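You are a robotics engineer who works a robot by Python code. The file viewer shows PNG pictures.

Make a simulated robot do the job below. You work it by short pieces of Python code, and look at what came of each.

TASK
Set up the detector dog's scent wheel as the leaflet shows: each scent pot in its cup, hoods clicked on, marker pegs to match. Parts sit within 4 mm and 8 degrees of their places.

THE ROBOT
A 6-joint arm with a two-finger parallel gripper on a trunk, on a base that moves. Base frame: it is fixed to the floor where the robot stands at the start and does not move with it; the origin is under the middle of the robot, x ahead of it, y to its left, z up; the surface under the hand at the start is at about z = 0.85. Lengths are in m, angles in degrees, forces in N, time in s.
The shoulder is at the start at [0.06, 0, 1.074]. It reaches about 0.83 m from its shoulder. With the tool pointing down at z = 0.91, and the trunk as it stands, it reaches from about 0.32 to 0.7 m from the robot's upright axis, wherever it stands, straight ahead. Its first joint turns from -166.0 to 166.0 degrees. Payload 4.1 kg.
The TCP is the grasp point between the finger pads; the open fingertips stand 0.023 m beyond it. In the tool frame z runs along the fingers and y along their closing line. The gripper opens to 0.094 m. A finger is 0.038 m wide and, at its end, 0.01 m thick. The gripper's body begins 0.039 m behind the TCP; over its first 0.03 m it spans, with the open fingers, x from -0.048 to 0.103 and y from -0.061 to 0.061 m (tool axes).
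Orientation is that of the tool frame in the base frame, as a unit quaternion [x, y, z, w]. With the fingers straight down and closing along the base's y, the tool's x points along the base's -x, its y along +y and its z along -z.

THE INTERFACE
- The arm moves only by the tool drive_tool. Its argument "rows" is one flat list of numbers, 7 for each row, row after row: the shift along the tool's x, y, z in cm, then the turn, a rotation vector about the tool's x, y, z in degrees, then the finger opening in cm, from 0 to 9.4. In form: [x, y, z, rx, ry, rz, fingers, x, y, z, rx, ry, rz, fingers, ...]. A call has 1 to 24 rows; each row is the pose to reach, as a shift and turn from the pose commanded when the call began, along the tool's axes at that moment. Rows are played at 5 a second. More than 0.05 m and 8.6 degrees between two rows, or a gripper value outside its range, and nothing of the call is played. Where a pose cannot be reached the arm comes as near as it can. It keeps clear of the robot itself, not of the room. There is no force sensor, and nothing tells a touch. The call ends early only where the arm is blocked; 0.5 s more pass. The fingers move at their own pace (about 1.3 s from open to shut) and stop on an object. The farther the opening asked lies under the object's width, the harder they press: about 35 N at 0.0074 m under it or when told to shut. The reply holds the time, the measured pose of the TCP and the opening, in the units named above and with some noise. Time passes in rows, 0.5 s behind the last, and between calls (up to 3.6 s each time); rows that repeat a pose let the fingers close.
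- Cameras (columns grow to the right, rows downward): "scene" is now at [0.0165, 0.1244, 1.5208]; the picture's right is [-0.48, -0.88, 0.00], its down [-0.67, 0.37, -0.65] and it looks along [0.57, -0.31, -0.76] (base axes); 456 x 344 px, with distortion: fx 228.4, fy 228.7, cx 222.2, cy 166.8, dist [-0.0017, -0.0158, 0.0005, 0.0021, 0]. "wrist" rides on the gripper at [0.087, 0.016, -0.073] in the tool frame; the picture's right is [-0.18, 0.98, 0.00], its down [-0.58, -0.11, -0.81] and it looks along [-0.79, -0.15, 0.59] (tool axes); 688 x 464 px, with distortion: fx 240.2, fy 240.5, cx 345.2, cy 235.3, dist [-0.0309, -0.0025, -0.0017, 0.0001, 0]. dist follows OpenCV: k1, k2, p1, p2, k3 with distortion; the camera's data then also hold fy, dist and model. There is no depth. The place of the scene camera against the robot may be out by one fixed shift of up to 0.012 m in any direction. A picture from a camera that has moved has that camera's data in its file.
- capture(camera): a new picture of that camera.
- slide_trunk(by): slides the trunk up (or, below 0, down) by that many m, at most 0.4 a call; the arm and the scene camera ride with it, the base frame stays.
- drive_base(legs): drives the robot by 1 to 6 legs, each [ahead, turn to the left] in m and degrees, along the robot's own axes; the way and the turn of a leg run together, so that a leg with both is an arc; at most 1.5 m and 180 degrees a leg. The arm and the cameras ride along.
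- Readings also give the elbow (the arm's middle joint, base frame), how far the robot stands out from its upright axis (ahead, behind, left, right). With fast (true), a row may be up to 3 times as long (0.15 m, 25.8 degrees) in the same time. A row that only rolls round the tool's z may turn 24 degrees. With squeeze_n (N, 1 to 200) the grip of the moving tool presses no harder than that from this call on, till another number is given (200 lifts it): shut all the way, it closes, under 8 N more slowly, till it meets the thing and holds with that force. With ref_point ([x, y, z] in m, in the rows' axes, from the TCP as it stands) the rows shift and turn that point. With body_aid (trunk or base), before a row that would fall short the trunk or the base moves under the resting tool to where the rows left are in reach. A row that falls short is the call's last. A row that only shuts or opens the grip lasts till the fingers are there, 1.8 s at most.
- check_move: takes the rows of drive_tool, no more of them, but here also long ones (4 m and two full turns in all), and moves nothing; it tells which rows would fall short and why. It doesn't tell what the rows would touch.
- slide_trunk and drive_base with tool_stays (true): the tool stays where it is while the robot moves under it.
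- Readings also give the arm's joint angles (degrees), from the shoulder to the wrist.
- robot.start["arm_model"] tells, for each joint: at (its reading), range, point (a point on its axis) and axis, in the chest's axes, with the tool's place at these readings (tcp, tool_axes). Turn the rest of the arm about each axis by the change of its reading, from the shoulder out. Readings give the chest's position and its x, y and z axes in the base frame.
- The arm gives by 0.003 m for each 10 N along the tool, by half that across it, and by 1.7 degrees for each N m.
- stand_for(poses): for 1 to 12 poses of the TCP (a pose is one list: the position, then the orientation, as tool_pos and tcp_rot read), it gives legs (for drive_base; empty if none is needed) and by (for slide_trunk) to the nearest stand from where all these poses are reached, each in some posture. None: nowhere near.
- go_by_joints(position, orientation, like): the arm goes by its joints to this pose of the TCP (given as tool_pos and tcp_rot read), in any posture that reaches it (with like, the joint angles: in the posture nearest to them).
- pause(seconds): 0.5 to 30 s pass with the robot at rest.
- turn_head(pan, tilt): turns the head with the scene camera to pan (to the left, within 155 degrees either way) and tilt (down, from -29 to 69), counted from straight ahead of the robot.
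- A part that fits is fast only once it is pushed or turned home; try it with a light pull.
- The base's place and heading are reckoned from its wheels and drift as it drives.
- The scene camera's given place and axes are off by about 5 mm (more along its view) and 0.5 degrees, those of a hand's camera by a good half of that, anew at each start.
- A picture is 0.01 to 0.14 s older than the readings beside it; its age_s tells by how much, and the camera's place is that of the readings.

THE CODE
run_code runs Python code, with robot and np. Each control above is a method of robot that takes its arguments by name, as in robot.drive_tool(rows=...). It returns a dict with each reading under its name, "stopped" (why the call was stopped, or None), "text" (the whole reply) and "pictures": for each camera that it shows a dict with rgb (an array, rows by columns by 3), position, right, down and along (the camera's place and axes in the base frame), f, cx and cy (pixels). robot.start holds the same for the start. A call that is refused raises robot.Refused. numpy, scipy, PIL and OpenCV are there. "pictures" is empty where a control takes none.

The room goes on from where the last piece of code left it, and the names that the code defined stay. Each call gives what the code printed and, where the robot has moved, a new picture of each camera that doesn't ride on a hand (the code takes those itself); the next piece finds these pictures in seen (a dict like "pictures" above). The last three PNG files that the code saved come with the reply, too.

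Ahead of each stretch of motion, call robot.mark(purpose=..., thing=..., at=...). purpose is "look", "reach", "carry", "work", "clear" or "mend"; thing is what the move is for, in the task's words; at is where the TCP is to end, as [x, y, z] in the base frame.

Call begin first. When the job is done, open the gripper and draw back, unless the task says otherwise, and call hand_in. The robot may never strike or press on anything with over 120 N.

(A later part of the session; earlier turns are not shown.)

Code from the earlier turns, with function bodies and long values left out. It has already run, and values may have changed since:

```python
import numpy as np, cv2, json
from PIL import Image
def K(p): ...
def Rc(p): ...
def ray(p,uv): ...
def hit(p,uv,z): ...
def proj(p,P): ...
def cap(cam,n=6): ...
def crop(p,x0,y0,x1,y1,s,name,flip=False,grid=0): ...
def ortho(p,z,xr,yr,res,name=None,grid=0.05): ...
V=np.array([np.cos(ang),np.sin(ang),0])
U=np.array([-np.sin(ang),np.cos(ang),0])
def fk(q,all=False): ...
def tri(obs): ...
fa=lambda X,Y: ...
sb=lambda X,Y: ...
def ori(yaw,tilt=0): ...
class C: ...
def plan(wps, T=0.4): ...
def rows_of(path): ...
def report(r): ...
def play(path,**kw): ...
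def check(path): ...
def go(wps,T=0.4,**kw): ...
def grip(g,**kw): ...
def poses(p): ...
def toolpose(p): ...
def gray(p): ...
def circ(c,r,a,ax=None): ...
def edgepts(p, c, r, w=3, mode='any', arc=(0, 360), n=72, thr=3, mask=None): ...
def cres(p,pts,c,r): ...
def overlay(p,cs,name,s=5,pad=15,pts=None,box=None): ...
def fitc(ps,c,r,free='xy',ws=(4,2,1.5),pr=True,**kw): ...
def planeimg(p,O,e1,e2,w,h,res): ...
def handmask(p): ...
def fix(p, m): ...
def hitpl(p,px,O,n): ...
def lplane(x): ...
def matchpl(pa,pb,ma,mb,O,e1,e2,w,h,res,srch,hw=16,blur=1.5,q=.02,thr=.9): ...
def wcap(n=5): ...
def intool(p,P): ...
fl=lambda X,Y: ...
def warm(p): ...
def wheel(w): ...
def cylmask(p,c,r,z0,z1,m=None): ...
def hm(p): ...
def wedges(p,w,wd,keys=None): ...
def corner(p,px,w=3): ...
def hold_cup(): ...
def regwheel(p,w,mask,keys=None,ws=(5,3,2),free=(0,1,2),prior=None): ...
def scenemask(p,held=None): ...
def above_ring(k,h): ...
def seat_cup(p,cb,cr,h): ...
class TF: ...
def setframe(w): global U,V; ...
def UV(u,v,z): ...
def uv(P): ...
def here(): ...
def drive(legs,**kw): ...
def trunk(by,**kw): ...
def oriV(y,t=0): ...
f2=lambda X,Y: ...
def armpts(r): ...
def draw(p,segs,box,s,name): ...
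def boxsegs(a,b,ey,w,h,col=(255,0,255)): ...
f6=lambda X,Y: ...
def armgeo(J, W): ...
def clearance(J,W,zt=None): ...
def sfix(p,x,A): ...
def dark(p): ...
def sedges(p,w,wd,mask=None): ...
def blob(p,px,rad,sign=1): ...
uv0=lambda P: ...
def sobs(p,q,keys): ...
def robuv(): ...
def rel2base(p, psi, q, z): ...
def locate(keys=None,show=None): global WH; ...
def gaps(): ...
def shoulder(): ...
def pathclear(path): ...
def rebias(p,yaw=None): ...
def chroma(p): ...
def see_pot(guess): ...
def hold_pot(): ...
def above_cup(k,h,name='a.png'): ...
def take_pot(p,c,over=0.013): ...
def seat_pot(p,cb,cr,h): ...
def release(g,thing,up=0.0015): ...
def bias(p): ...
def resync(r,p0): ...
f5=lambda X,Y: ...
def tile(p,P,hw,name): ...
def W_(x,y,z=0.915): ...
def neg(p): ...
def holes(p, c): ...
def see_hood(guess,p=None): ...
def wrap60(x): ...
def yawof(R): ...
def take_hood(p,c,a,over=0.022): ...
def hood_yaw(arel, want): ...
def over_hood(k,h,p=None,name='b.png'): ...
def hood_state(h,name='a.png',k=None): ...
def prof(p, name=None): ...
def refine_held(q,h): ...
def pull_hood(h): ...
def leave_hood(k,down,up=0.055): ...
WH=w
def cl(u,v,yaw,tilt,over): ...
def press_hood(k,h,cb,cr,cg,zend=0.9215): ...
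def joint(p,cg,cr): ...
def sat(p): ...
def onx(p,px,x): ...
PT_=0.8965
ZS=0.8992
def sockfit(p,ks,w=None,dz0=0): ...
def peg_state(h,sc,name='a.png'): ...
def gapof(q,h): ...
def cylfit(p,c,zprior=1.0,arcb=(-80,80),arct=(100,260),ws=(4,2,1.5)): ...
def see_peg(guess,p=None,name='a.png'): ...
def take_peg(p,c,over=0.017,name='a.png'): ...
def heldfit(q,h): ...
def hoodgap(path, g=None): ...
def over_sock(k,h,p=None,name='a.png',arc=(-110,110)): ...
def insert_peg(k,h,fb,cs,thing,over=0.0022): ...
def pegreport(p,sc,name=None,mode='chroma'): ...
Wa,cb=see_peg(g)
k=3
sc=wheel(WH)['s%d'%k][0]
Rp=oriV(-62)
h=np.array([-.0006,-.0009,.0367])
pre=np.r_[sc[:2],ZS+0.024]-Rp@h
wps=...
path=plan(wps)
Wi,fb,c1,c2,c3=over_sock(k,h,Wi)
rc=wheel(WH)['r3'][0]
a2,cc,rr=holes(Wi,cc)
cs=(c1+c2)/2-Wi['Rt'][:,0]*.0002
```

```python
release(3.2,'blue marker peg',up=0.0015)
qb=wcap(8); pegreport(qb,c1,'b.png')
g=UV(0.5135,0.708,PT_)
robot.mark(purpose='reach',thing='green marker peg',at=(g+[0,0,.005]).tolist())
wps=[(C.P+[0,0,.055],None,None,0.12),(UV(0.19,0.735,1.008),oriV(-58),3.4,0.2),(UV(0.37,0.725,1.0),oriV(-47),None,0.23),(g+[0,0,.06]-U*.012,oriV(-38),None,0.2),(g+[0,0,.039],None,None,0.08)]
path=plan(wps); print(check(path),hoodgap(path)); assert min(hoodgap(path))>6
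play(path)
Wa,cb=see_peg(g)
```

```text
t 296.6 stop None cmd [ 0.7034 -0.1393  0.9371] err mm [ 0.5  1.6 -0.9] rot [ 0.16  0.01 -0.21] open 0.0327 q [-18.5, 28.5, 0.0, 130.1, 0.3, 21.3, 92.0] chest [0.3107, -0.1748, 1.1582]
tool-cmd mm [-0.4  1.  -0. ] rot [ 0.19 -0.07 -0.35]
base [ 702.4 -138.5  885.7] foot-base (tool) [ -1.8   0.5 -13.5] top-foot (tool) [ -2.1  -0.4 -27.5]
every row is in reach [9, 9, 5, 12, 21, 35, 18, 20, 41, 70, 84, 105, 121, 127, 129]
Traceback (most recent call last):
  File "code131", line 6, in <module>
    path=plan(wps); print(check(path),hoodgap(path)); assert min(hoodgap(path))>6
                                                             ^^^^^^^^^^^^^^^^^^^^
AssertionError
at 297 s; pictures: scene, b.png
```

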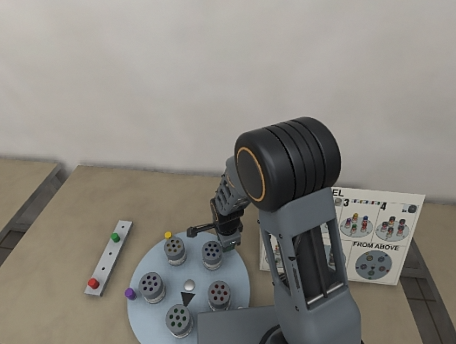

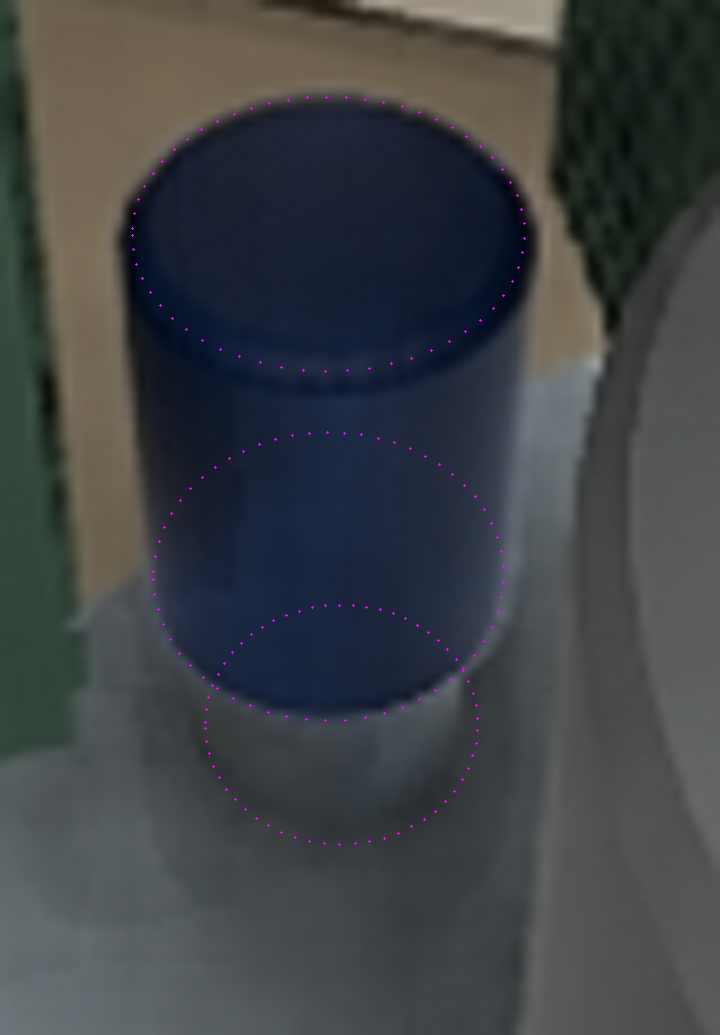

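```python
wps=[(C.P+[0,0,.068]+V*.002,None,None,0.13),(UV(0.19,0.74,1.012),oriV(-58),3.4,0.2),(UV(0.37,0.73,1.0),oriV(-47),None,0.23),(g+[0,0,.06]-U*.012,oriV(-38),None,0.2),(g+[0,0,.039],None,None,0.08)]
path=plan(wps); print(check(path),hoodgap(path)); assert min(hoodgap(path))>6
play(path)
Wa,cb=see_peg(g)
```

```text
every row is in reach [9, 9, 9, 16, 23, 33, 28, 19, 29, 51, 75, 88, 108, 122, 127, 129]
t 300.3 stop None cmd [0.8388 0.2177 0.9355] err mm [ 1.9 -0.3  1.7] rot [ 0.21  0.14 -0.31] open 0.0335 q [-51.0, 68.9, 0.0, 48.5, 0.3, 62.6, 100.6] chest [0.3108, -0.1746, 1.1582]
tool-cmd mm [2.2 0.7 0.7] rot [ 0.34  0.02 -0.33]
cyl [839.71 218.73 870.85  10.97] 32 32 0.1 in tool [ 0.5 -1.1 65.3]
[0.5148 0.7085 0.8709]
at 300 s; pictures: scene, a.png
```

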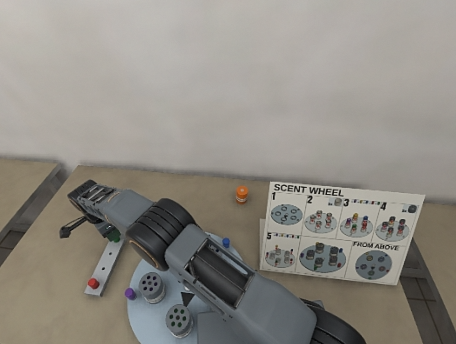

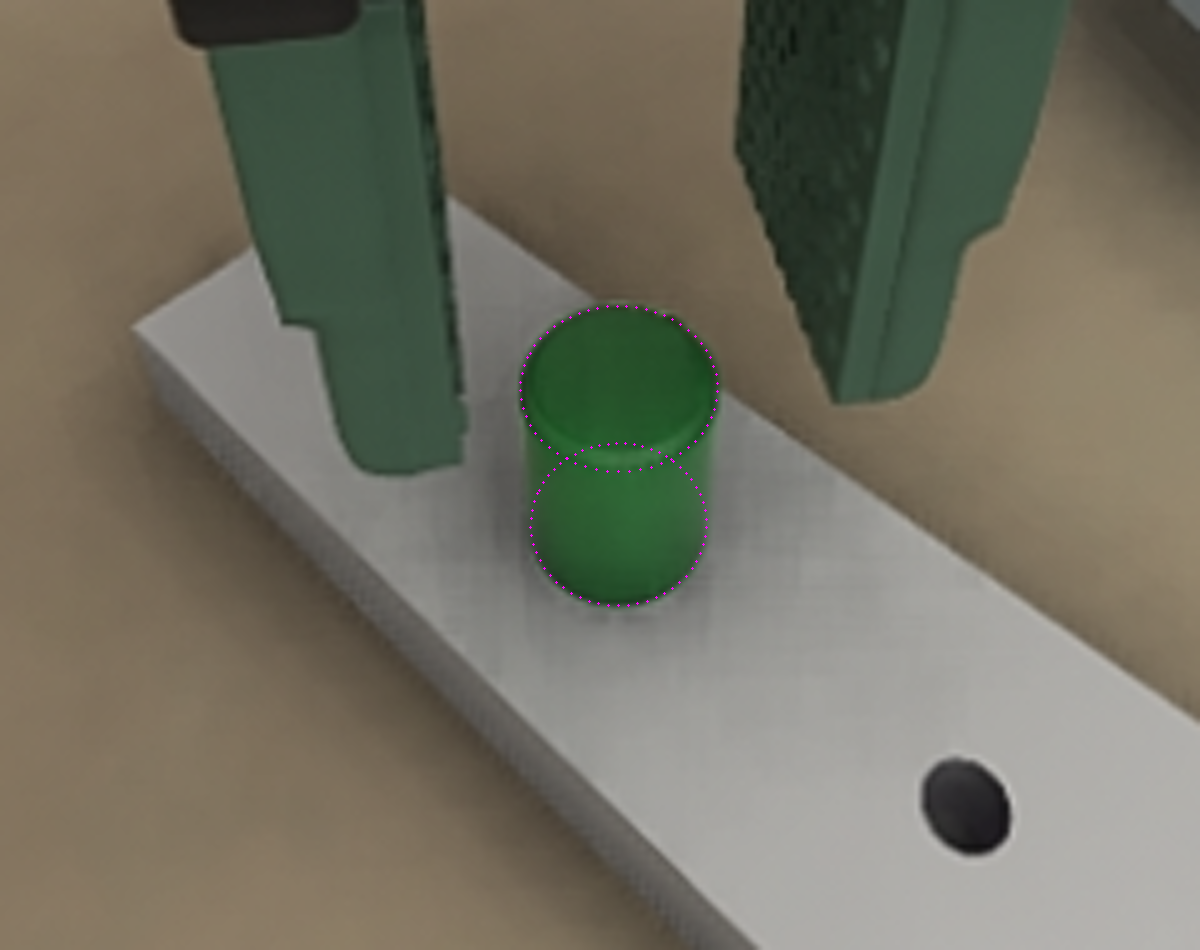

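```python
Wq,h=take_peg(Wa,cb,0.016)
robot.mark(purpose='carry',thing='green marker peg',at=UV(0.228,0.424,0.935).tolist())
go([(C.P+[0,0,.025],None,None,0.07),(C.P+[0,0,.075],None,None,0.14)])
r=drive([[-0.134,0]])
q=locate(keys=['s0','s4','orange'],show='b.png'); gaps(); print(uv(C.P), yawof(C.R)-TF.yaw)
```

```text
t 301.7 stop None cmd [0.838  0.2183 0.904 ] err mm [1.  1.1 2. ] rot [ 0.21  0.14 -0.31] open 0.0335 q [-51.1, 72.4, 0.0, 47.2, 0.3, 60.3, 100.8] chest [0.3108, -0.1747, 1.1582]
t 302.6 stop None cmd [0.838  0.2183 0.904 ] err mm [1.1 1.3 1.9] rot [ 0.21  0.14 -0.31] open 0.0214 q [-51.1, 72.5, 0.0, 47.1, 0.3, 60.4, 100.8] chest [0.3108, -0.1747, 1.1582]
tool-cmd mm [-0.3  0.4 -0.1] rot [ 0.31  0.09 -0.35]
cyl [837.48 217.85 868.92  10.92] 26 18 0.11 in tool [-0.8 -0.7 35.1]
t 304.3 stop None cmd [0.838  0.2183 0.979 ] err mm [ 1.7 -0.1  1.9] rot [ 0.21  0.14 -0.31] open 0.0214 q [-50.9, 64.3, 0.0, 49.5, 0.3, 66.1, 100.6] chest [0.3108, -0.1746, 1.1582]
t 305.6 None turned -0.05 0.0 tcp [0.4868 0.5806 0.979 ] chest [0.1801, -0.15, 1.1575]
wheel [623.74  -3.72 157.69] shift [ 5.14 -1.42 -0.11] mad 0.2 {'s0': [-0.1, -0.0], 's4': [0.3, -0.4], 'orange': [0.0, 0.1]}
robot (array([-0.0751,  0.2298]), np.float64(11.593151141226286))
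r4 [0.3607 0.139 ] s4 [0.3292 0.0841] r0 [0.3134 0.2446] leg [ 0.131  -0.2932] J [-0.063   0.2886]
[0.4862 0.5748 0.979 ] -37.94808913047598
at 306 s; pictures: scene, a.png, b.png
```

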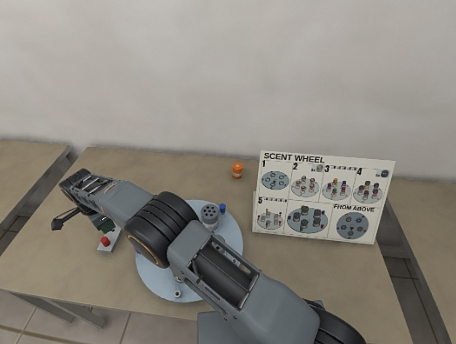

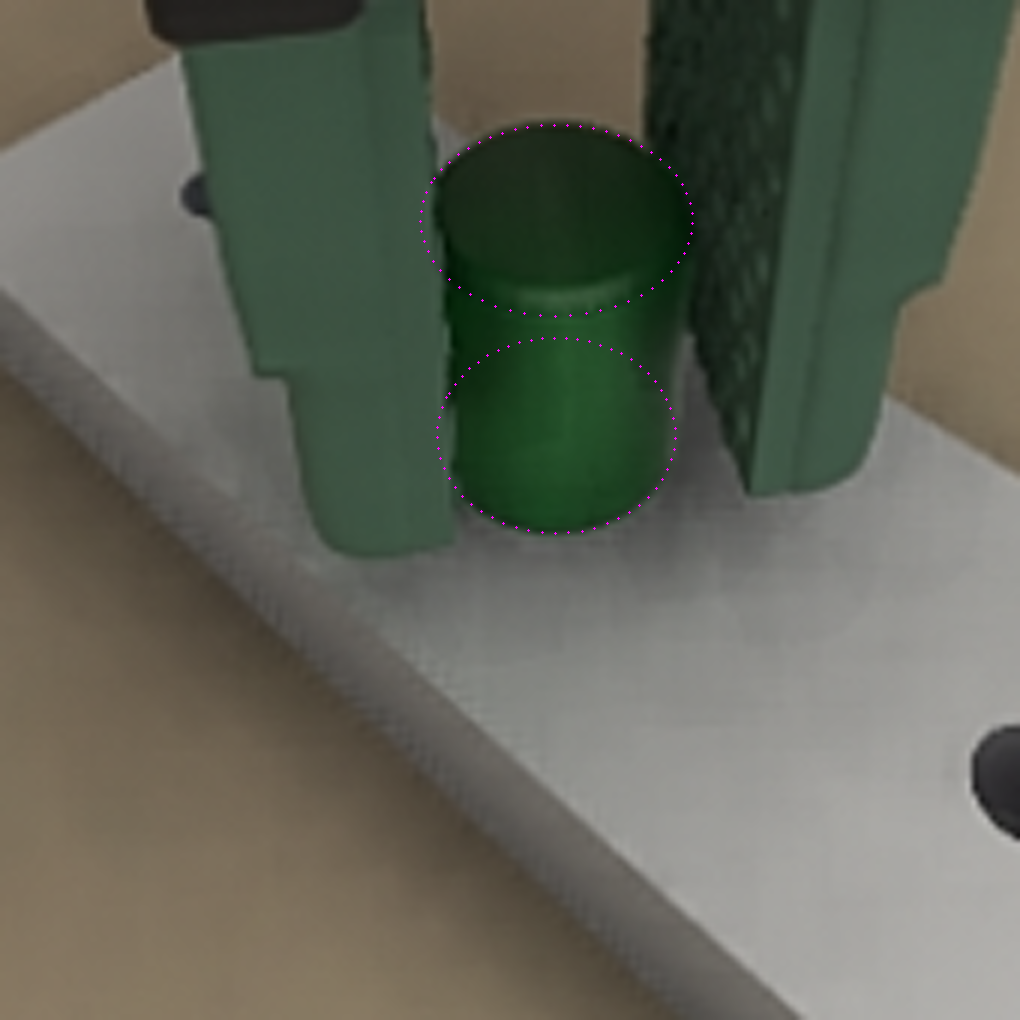

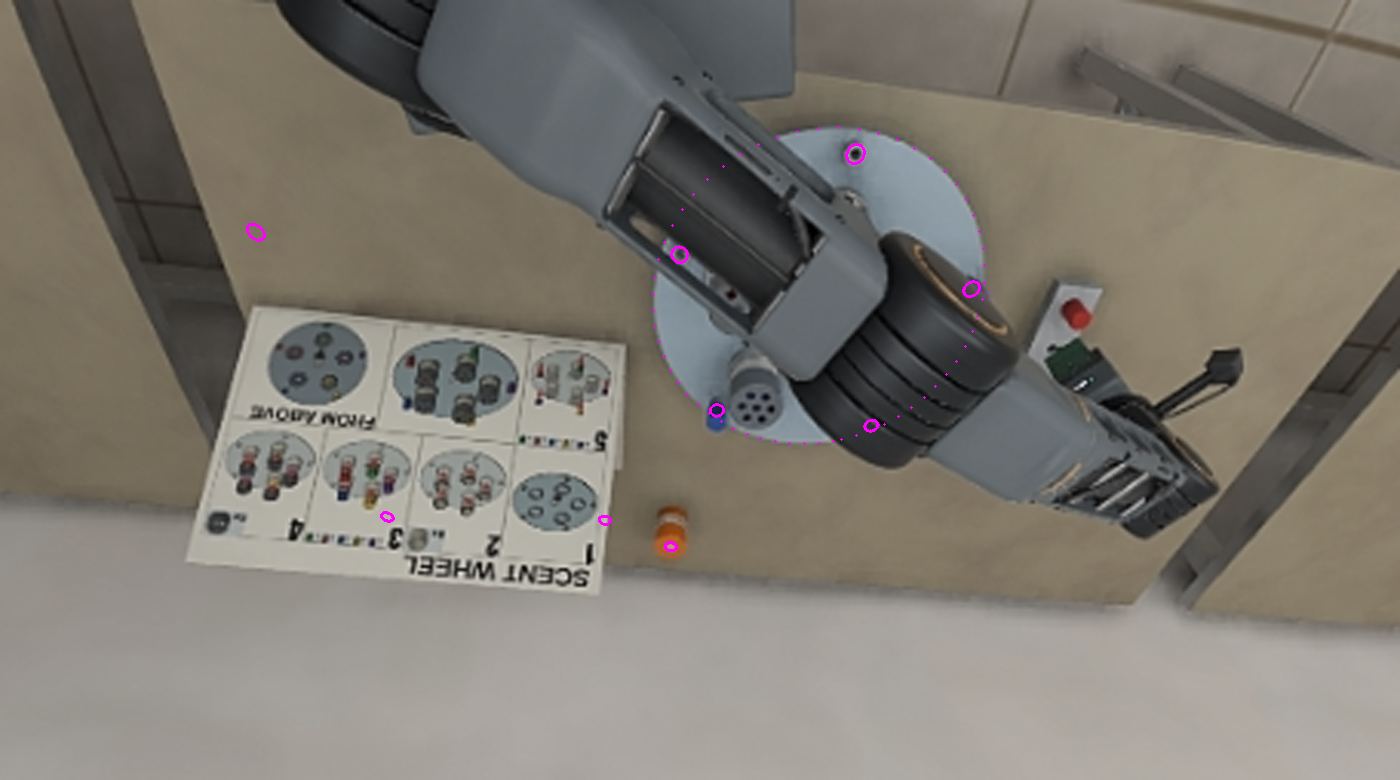

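```python
WH[:2]+=[-2.2,0.3]; setframe(WH)
k=0; sc=wheel(WH)['s%d'%k][0]; Rp=oriV(0)
pre=np.r_[sc[:2],ZS+0.025]-Rp@h
wps=[(UV(0.42,0.47,0.985),oriV(-23),None,0.22),(UV(0.30,0.415,0.978),oriV(-6),None,0.22),(pre+[0,0,.008]-V*.004+U*.006,Rp,None,0.18),(pre,None,None,0.05)]
path=plan(wps); print(check(path),hoodgap(path),hoodgap([(pre-[0,0,.025],Rp,3.4)])); assert min(hoodgap(path))>8
play(path)
Wi,fb,c1,c2,c3=over_sock(k,h)
```

```text
every row is in reach [78, 68, 66, 68, 69, 59, 39, 24, 20, 17, 16] [10]
t 308.1 stop None cmd [0.4714 0.0589 0.9593] err mm [-2.2  1.9  2.2] rot [ 0.16  0.2  -0.09] open 0.0214 q [-54.3, 22.2, 0.0, 134.1, 0.4, 23.8, 65.7] chest [0.1788, -0.1494, 1.1575]
tool-cmd mm [-2.1  2.1  2.3] rot [ 0.2   0.19 -0.26]
fit [473.5  57.9 899.2   9. ] n [44] mad px 0.12
fit [473.2  58.1 885.7   9. ] n [28] mad px 0.07
fit [473.2  58.2 898.2   4.3] n [52] mad px 0.15
slip [0.2 0.  0. ] peg-top [-3.7  2.3 27.3] peg-base [-3.4  2.2 40.8] peg-hole [-3.4  2.1 28.3] z read -0.1
at 308 s; pictures: scene, a.png
```

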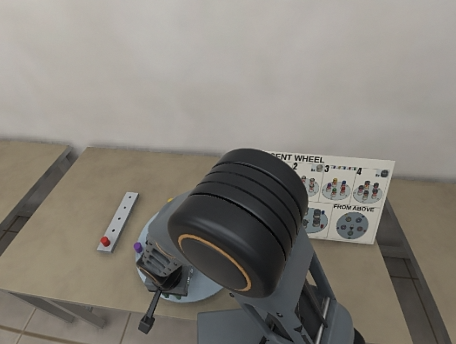

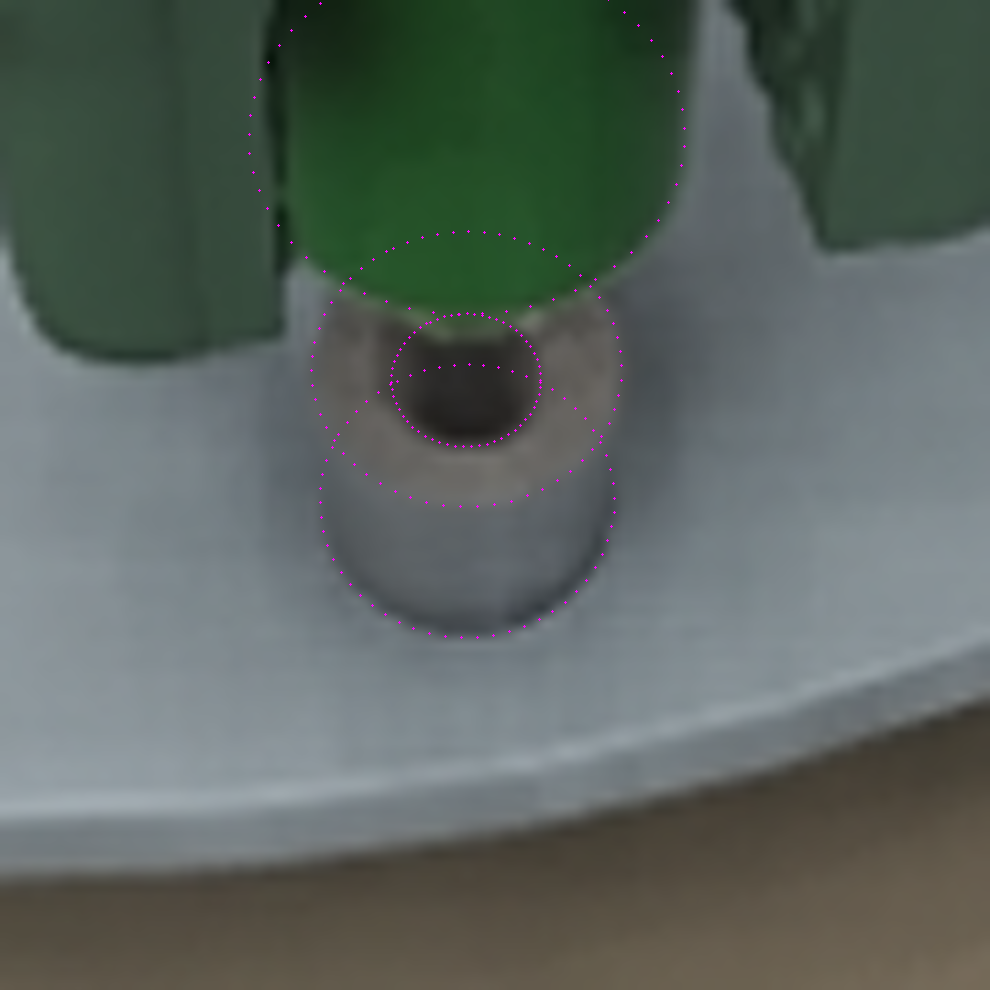

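```python
cs=(c1+c2+c3)/3; d=(cs-fb)*[1,1,0]
robot.mark(purpose='work',thing='green marker peg into its socket',at=(C.P+d+[0,0,ZS-fb[2]]).tolist())
go([(C.P+d+[0,0,-.006],None,None,0.04),(C.P+d+[0,0,0.9165-fb[2]],None,None,0.03)],T=0.3)
Wi,fb,c1,c2,c3=over_sock(k,h,arc=(-85,85))
```

```text
t 309.3 stop None cmd [0.4748 0.0568 0.9493] err mm [0.1 2.4 2.4] rot [ 0.   0.  -0.2] open 0.0214 q [-53.6, 24.5, 0.0, 133.3, 0.3, 22.3, 65.1] chest [0.1788, -0.1494, 1.1576]
tool-cmd mm [-0.6  2.1  1.6] rot [ 0.13  0.25 -0.33]
fit [473.1  56.7 899.2   9. ] n [34] mad px 0.13
fit [472.8  56.8 885.7   9. ] n [28] mad px 0.09
fit [472.4  57.  898.2   4. ] n [50] mad px 0.13
slip [ 0.3 -0.   0. ] peg-top [ 1.8  1.3 16.6] peg-base [ 2.   1.2 30.1] peg-hole [ 2.5  0.9 17.6] z read 0.8
at 309 s; pictures: scene, a.png
```

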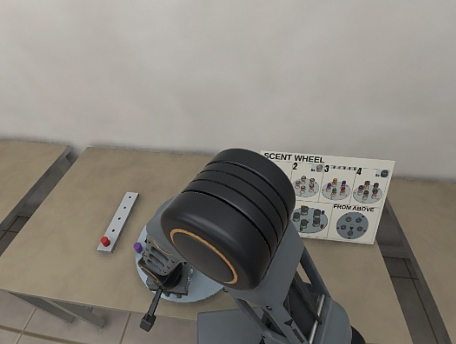

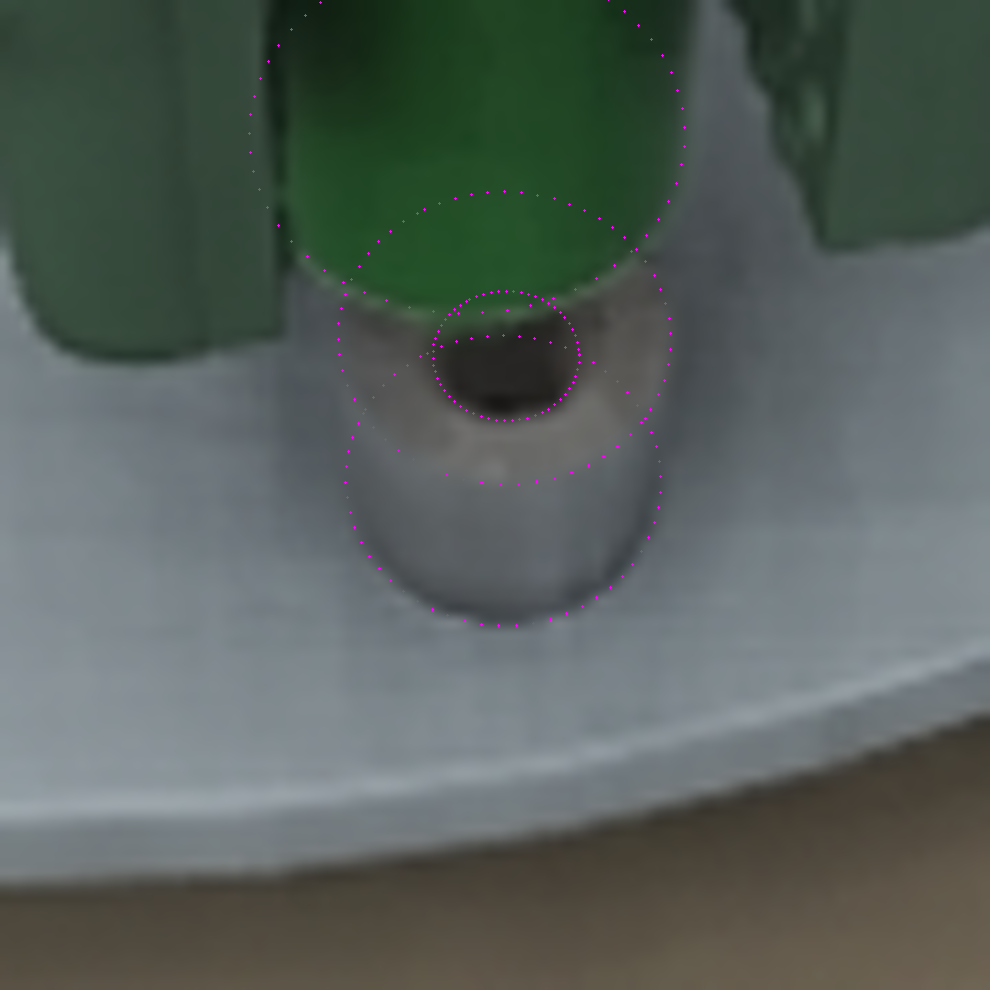

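```python
cs=(c1+c2)/2; d=(cs-fb)*[1,1,0]; P0=C.P+d; z0=fb[2]
go([(P0+[0,0,-.0008],None,None,0.009),(P0+[0,0,0.909-z0],None,None,0.018),(P0+[0,0,ZS-.002-z0],None,None,0.025)],T=0.25)
q=peg_state(h,cs); print('foot over disc',gapof(q,h))
```

```text
t 310.9 stop None cmd [0.4729 0.0555 0.9307] err mm [-1.3  2.9  7. ] rot [-0.02 -0.11 -0.2 ] open 0.0214 q [-53.9, 27.0, 0.0, 133.5, -0.1, 19.5, 65.7] chest [0.1783, -0.1498, 1.1578]
tool-cmd mm [-2.   1.8  6.4] rot [ 0.09 -0.02 -0.21]
foot z 0.902 cmd 0.8956 slip [0.2 0.1 0. ]
peg-socket [-1.   0.1 15.5]
foot over disc 14.33
at 311 s; pictures: scene, a.png
```

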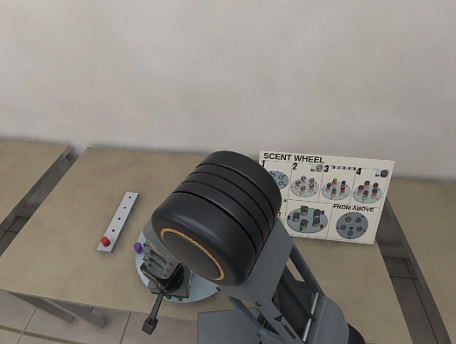

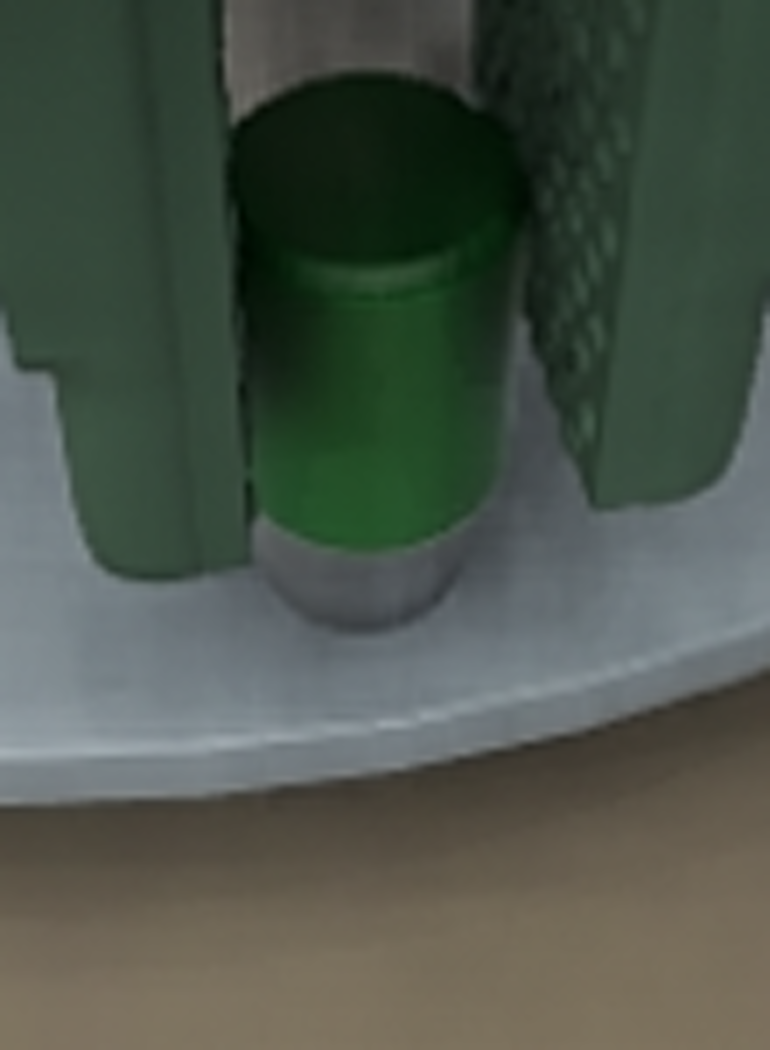

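```python
release(3.4,'green marker peg',up=0.0042)
qg=wcap(8); pegreport(qg,cs,'b.png'); print(gapof(qg,h))
g=UV(0.5155,0.559,PT_)
robot.mark(purpose='reach',thing='red marker peg',at=(g+[0,0,.005]).tolist())
wps=[(C.P+[0,0,.036],None,None,0.11),(UV(0.29,0.41,0.98),oriV(3),None,0.2),(UV(0.42,0.475,0.975),oriV(10),None,0.22),(g+[0,0,.06]-U*.008-V*.006,oriV(15),None,0.2),(g+[0,0,.039],None,None,0.08)]
path=plan(wps); print(check(path),hoodgap(path)); assert min(hoodgap(path))>6
play(path)
Wa,cb=see_peg(g)
```

```text
t 311.9 stop None cmd [0.4729 0.0555 0.9349] err mm [-1.9  2.5  1.3] rot [ 0.13  0.09 -0.2 ] open 0.0343 q [-53.8, 27.0, 0.0, 133.8, 0.3, 19.1, 65.2] chest [0.1789, -0.1493, 1.1574]
tool-cmd mm [-1.8  2.   0.4] rot [ 0.16  0.1  -0.23]
base [473.2  57.3 885.7] foot-base (tool) [ -0.6  -0.4 -13.5] top-foot (tool) [ -1.7  -0.4 -27.5]
14.65
every row is in reach [13, 14, 17, 22, 35, 58, 54, 53, 62, 75, 89, 96, 97, 98]
t 315.1 stop None cmd [0.7048 0.274  0.9355] err mm [-0.3 -0.1  1.4] rot [ 0.11 -0.01 -0.63] open 0.0343 q [-53.6, 75.4, 0.0, 35.8, 0.2, 68.8, 50.7] chest [0.179, -0.1492, 1.1575]
tool-cmd mm [1.1 1.5 0.5] rot [ 0.18  0.19 -0.71]
cyl [704.41 273.47 869.59  11.11] 32 32 0.1 in tool [ 0.9 -2.4 66.4]
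[0.5149 0.5589 0.8696]
at 315 s; pictures: scene, b.png, a.png
```

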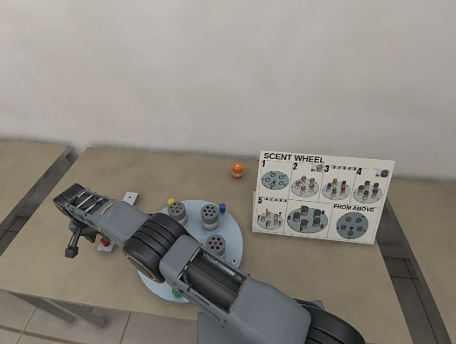

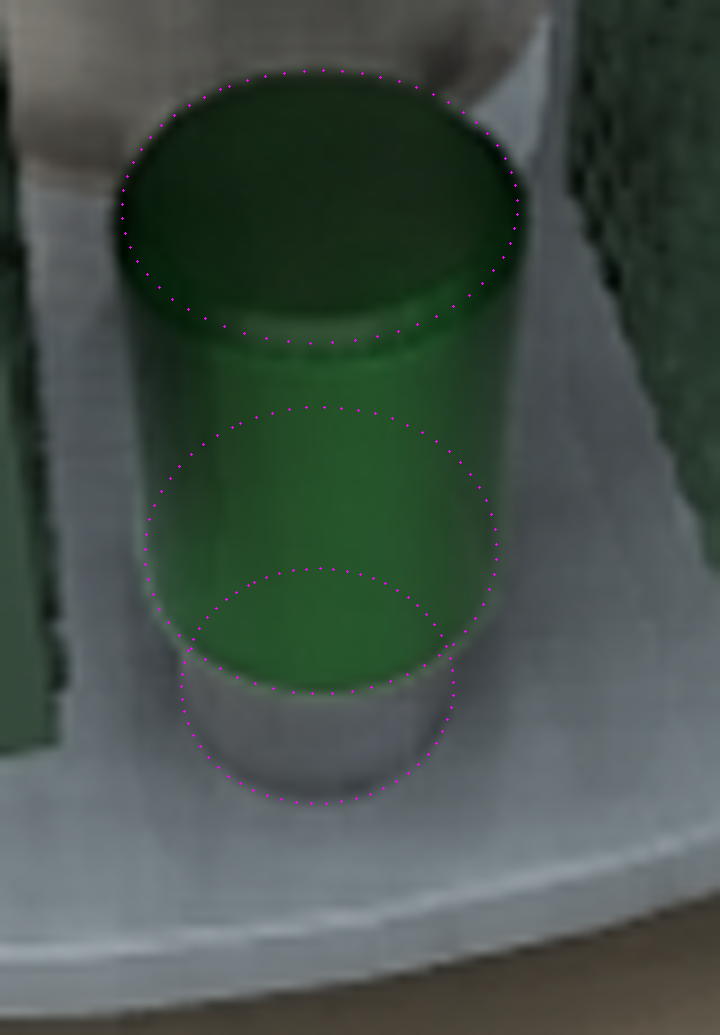

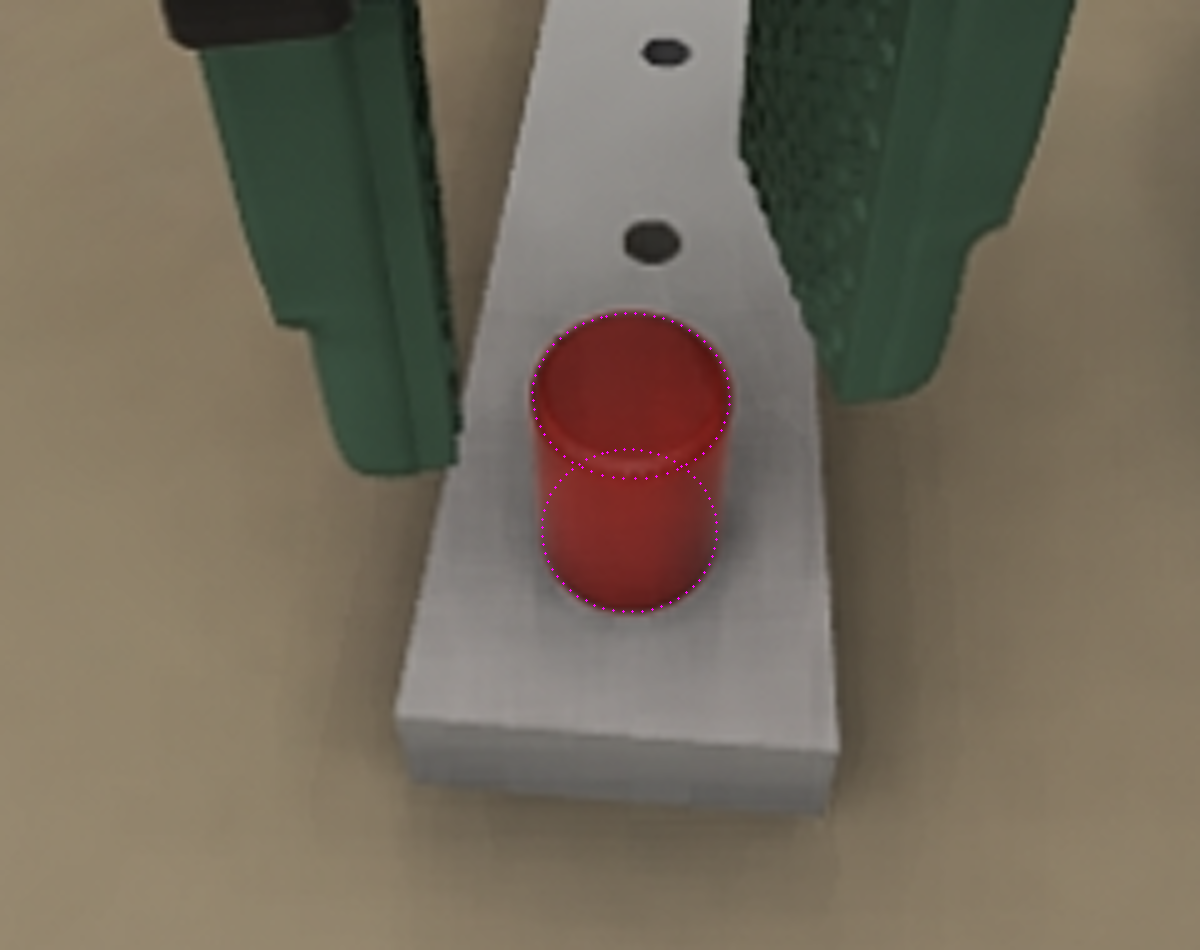

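```python
Wq,h=take_peg(Wa,cb,0.016,'b.png')
k=4; sc=wheel(WH)['s%d'%k][0]+[.0005,-.001,0]; Rp=oriV(62)
pre=np.r_[sc[:2],ZS+0.021]-Rp@h
wps=[(C.P+[0,0,.025],None,None,0.07),(C.P+[0,0,.07]-U*.008,None,None,0.15),(UV(0.41,0.553,1.035),oriV(24),None,0.22),(UV(0.11,0.538,1.036),oriV(57),None,0.23),(pre+[0,0,.055]-U*.003,Rp,None,0.14),(pre+[0,0,.006],None,None,0.09),(pre,None,None,0.03)]
path=plan(wps); print(len(path),check(path),hoodgap(path),hoodgap([(pre-[0,0,.021],Rp,3.4)]))
print(np.array([uv(P+R@h) for P,R,g_ in path]).round(3))
```

```text
t 316.6 stop None cmd [0.7034 0.2725 0.9035] err mm [-0.5  0.7  3.6] rot [ 0.23 -0.01 -0.63] open 0.0343 q [-53.6, 78.2, 0.0, 35.6, 0.2, 66.1, 50.7] chest [0.1789, -0.1492, 1.1575]
t 317.5 stop None cmd [0.7034 0.2725 0.9035] err mm [-1.9 -0.1  2.2] rot [ 0.24  0.1  -0.28] open 0.0214 q [-53.5, 78.0, 0.0, 36.1, 0.2, 65.8, 50.3] chest [0.1789, -0.1492, 1.1575]
tool-cmd mm [-0.1 -0.2  2.5] rot [ 0.2   0.12 -0.32]
cyl [702.95 272.03 870.97  11.  ] 24 18 0.11 in tool [ 0.2 -0.5 35.1]
20 every row is in reach [96, 95, 95, 94, 90, 69, 50, 49, 49, 49, 50, 50, 49, 42, 29, 19, 15, 15, 14, 14] [10]
[[0.513 0.558 0.872]
 [0.513 0.558 0.882]
 [0.511 0.558 0.902]
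 [0.503 0.558 0.928]
 [0.48  0.557 0.954]
 [0.444 0.555 0.978]
 [0.405 0.553 0.994]
 [0.362 0.551 1.   ]
 [0.316 0.548 1.   ]
 [0.27  0.546 1.   ]
 [0.225 0.544 1.001]
 [0.179 0.542 1.001]
 [0.135 0.54  1.   ]
 [0.1   0.538 0.993]
 [0.079 0.537 0.978]
 [0.071 0.536 0.962]
 [0.072 0.536 0.944]
 [0.072 0.536 0.929]
 [0.073 0.536 0.922]
 [0.073 0.536 0.92 ]]
at 318 s; pictures: scene, b.png
```

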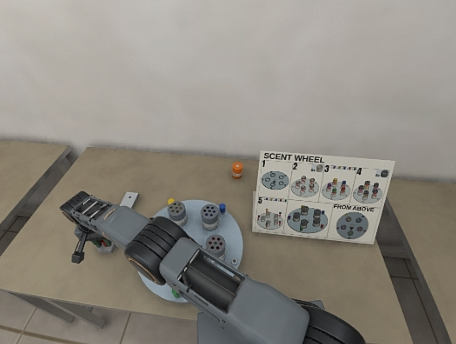

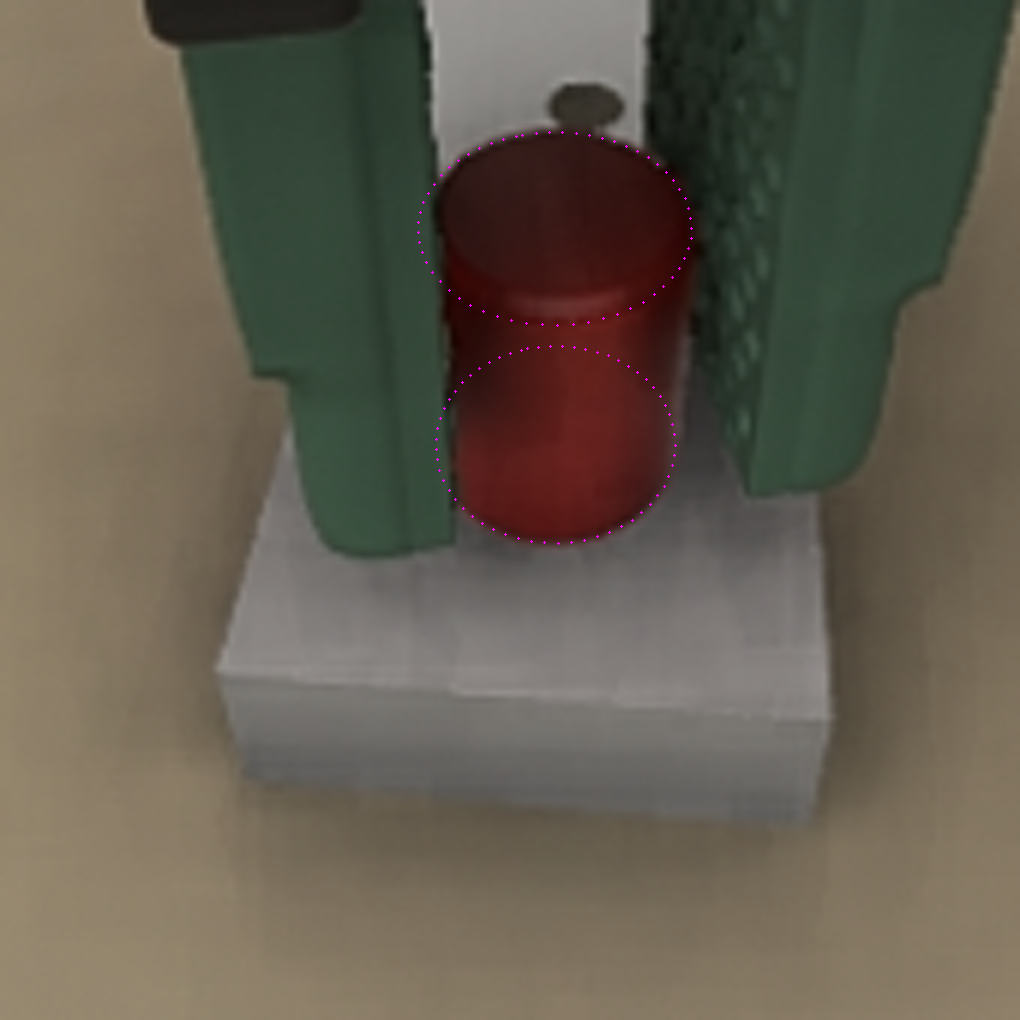

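```python
robot.mark(purpose='carry',thing='red marker peg',at=(pre-[0,0,.021]).tolist())
play(path)
Wi,fb,c1,c2,c3=over_sock(k,h,arc=(-95,95))
```

```text
t 321.8 stop None cmd [ 0.5172 -0.1274  0.9553] err mm [-2.8  2.8  0.9] rot [ 0.1   0.4  -0.32] open 0.0214 q [-18.0, 19.3, 0.0, 142.1, 0.6, 18.9, -32.7] chest [0.1789, -0.1494, 1.1575]
tool-cmd mm [-1.6  1.4 -0.7] rot [ 0.14  0.47 -0.29]
fit [ 520.3 -128.   899.2    9. ] n [37] mad px 0.1
fit [ 520.  -128.2  885.7    9. ] n [28] mad px 0.1
fit [ 520.  -128.1  898.2    4.3] n [41] mad px 0.13
slip [0.1 0.1 0. ] peg-top [-4.7  1.8 20.3] peg-base [-4.4  1.9 33.8] peg-hole [-4.3  1.8 21.3] z read 1.6
at 322 s; pictures: scene, a.png
```

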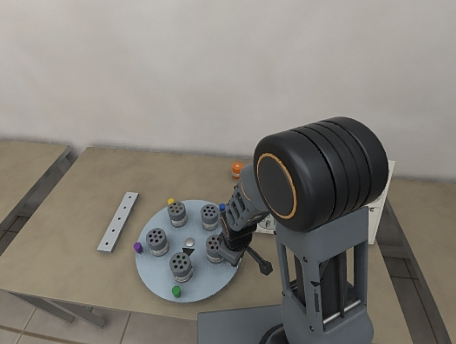

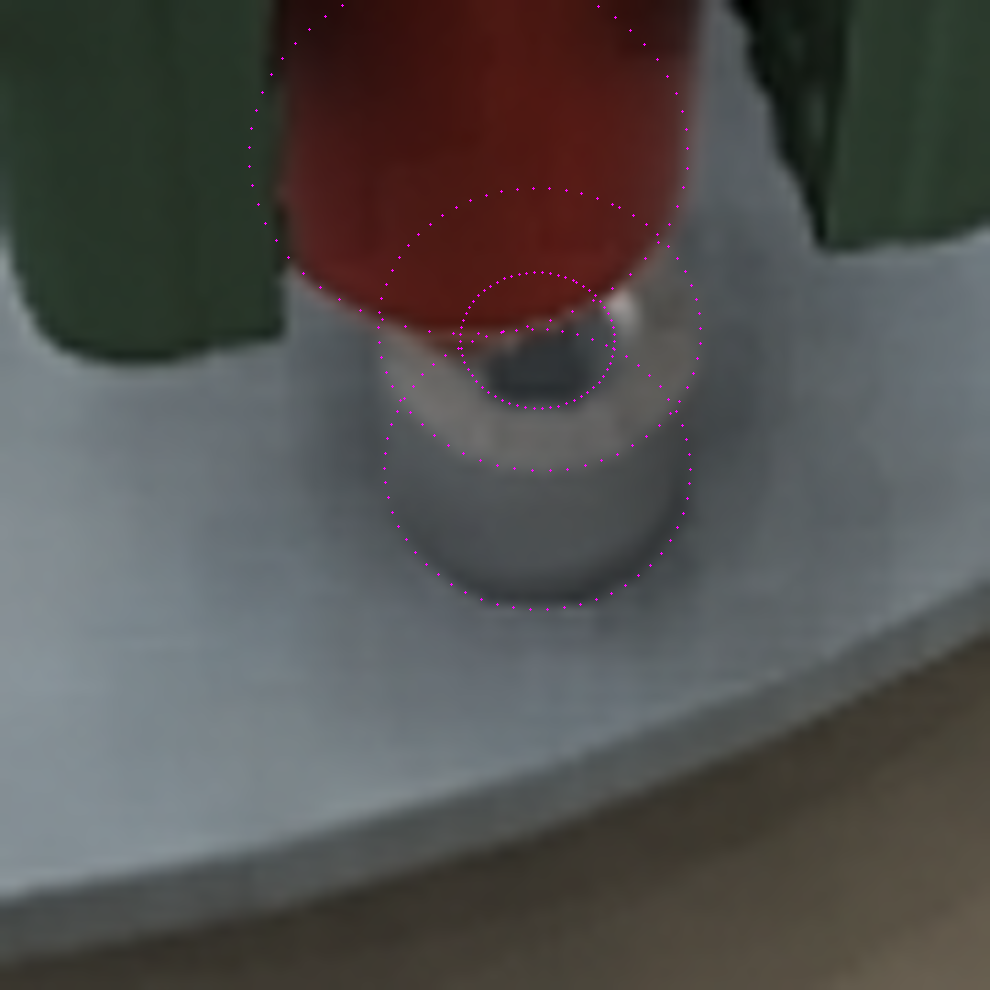

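```python
cs=(c1+c2+c3)/3; d=(cs-fb)*[.8,1,0]
robot.mark(purpose='work',thing='red marker peg into its socket',at=(C.P+d+[0,0,ZS-fb[2]]).tolist())
go([(C.P+d+[0,0,0.916-fb[2]],None,None,0.015)],T=0.3)
Wi,fb,c1,c2,c3=over_sock(k,h,arc=(-85,85))
```

```text
t 322.9 stop None cmd [ 0.5208 -0.1292  0.9517] err mm [-2.7  2.3  1.4] rot [ 0.1   0.4  -0.32] open 0.0214 q [-17.4, 20.4, 0.0, 141.4, 0.6, 18.6, -33.4] chest [0.1789, -0.1494, 1.1575]
tool-cmd mm [-1.3  2.5 -0.5] rot [ 0.14  0.49 -0.27]
fit [ 520.3 -126.2  899.2    9. ] n [34] mad px 0.1
fit [ 520.1 -126.4  885.7    9. ] n [28] mad px 0.09
fit [ 520.6 -125.5  898.2    5.1] n [34] mad px 0.11
slip [0.1 0.1 0. ] peg-top [-0.8 -0.8 17. ] peg-base [-0.6 -0.6 30.5] peg-hole [-1.1 -1.4 18. ] z read 1.9
at 323 s; pictures: scene, a.png
```

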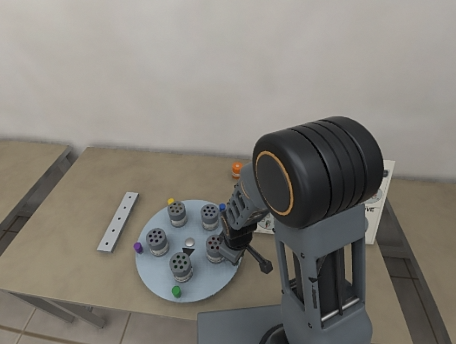

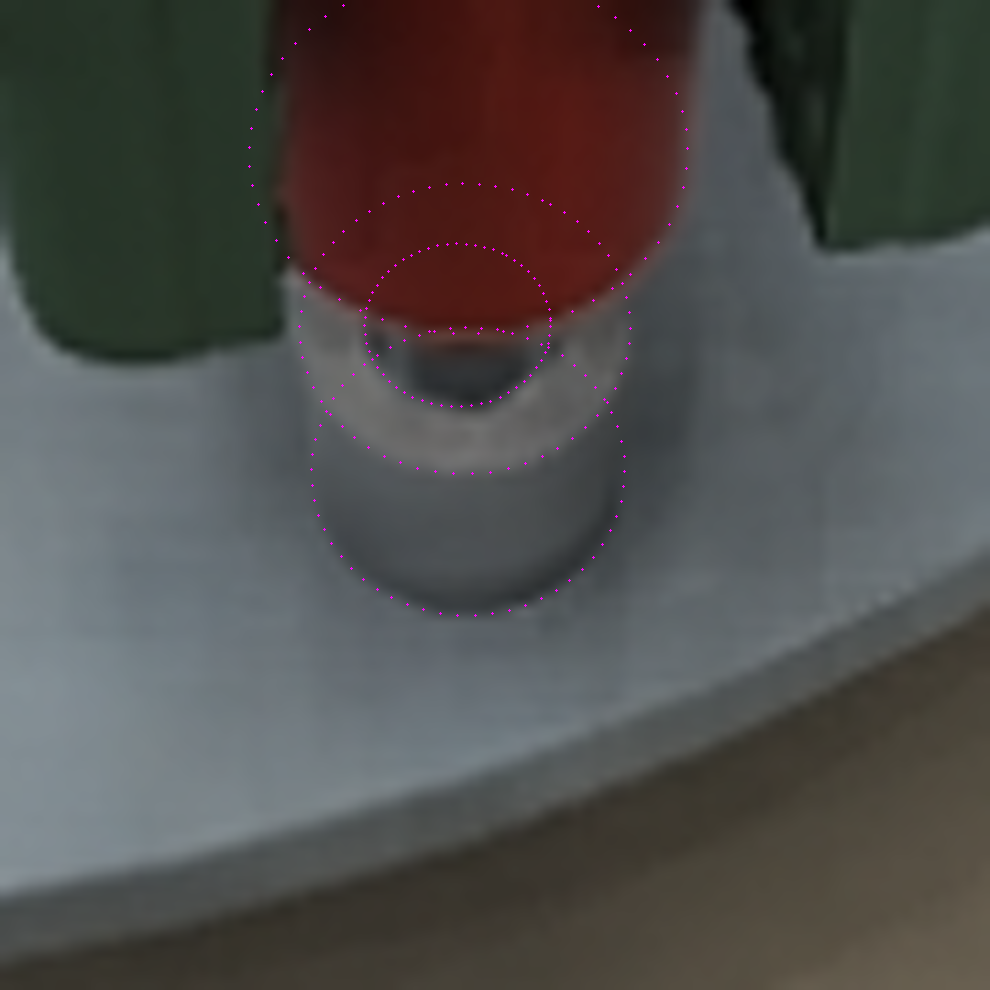

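```python
cs=(c1+c2)/2; d=(cs-fb)*[1,1,0]; P0=C.P+d; z0=fb[2]
go([(P0+[0,0,-.0012],None,None,0.009),(P0+[0,0,0.909-z0],None,None,0.02),(P0+[0,0,ZS-.002-z0],None,None,0.025)],T=0.25)
q=peg_state(h,cs); print('foot over disc',gapof(q,h))
```

```text
t 324.4 stop None cmd [ 0.5215 -0.1285  0.9328] err mm [-3.1  2.5  5.6] rot [ 0.1   0.4  -0.32] open 0.0214 q [-17.5, 23.8, 0.0, 140.8, 0.6, 15.9, -33.3] chest [0.1782, -0.1507, 1.1578]
tool-cmd mm [-2.9  3.3  3.9] rot [ 0.15  0.5  -0.21]
foot z 0.9016 cmd 0.8977 slip [ 0.1 -0.   0. ]
peg-socket [-0.3 -0.2 15.1]
foot over disc 14.86
at 324 s; pictures: scene, a.png
```

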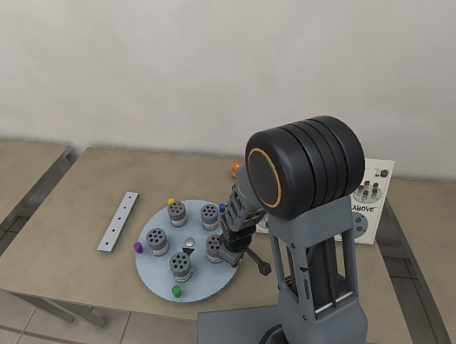

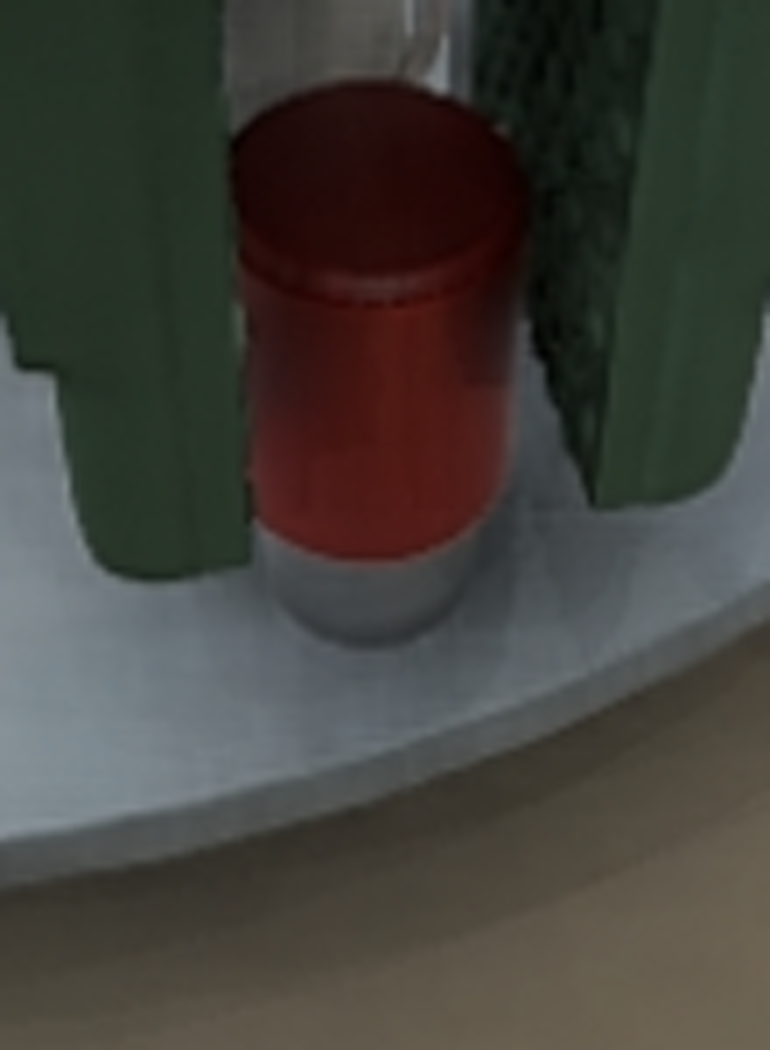

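```python
release(3.4,'red marker peg',up=0.0038)
qr=wcap(8); print(gapof(qr,h)); crop(qr,290,80,400,230,6,'c.png',flip=True)
end=UV(0.045,0.555,1.14)
robot.mark(purpose='clear',thing='scent wheel',at=end.tolist())
wps=[(C.P+[0,0,.045],None,None,0.11),(C.P+[0,0,.075]-U*.005,None,4.0,0.18),(end,oriV(76),9.4,0.18)]
path=plan(wps); print(check(path),hoodgap(path)); assert min(hoodgap(path))>6
play(path)
WF=wcap(10); Image.fromarray(WF['rgb'][::-1,::-1]).resize((1376,928),Image.LANCZOS).save('a.png')
SF=cap('scene',10); crop(SF,120,185,260,315,8,'b.png')
```

```text
t 325.5 stop None cmd [ 0.5215 -0.1285  0.9366] err mm [-3.7  1.9  0.6] rot [ 0.1   0.4  -0.17] open 0.0346 q [-17.5, 23.8, 0.0, 140.9, 0.6, 15.7, -33.3] chest [0.1801, -0.1502, 1.1594]
tool-cmd mm [-2.8  1.  -1.7] rot [ 0.09  0.59 -0.29]
14.84
every row is in reach [12, 12, 13, 28, 59, 93, 126, 150, 159]
t 327.8 stop None cmd [ 0.5244 -0.1605  1.14  ] err mm [-3.2  1.   0.2] rot [ 0.2   0.1  -0.46] open 0.0939 q [-10.8, -9.9, 0.0, 133.1, 0.2, 56.9, -53.4] chest [0.1802, -0.1502, 1.1594]
tool-cmd mm [-1.4  1.3  0.3] rot [ 0.12  0.21 -0.52]
at 328 s; pictures: scene, c.png, a.png, b.png
```

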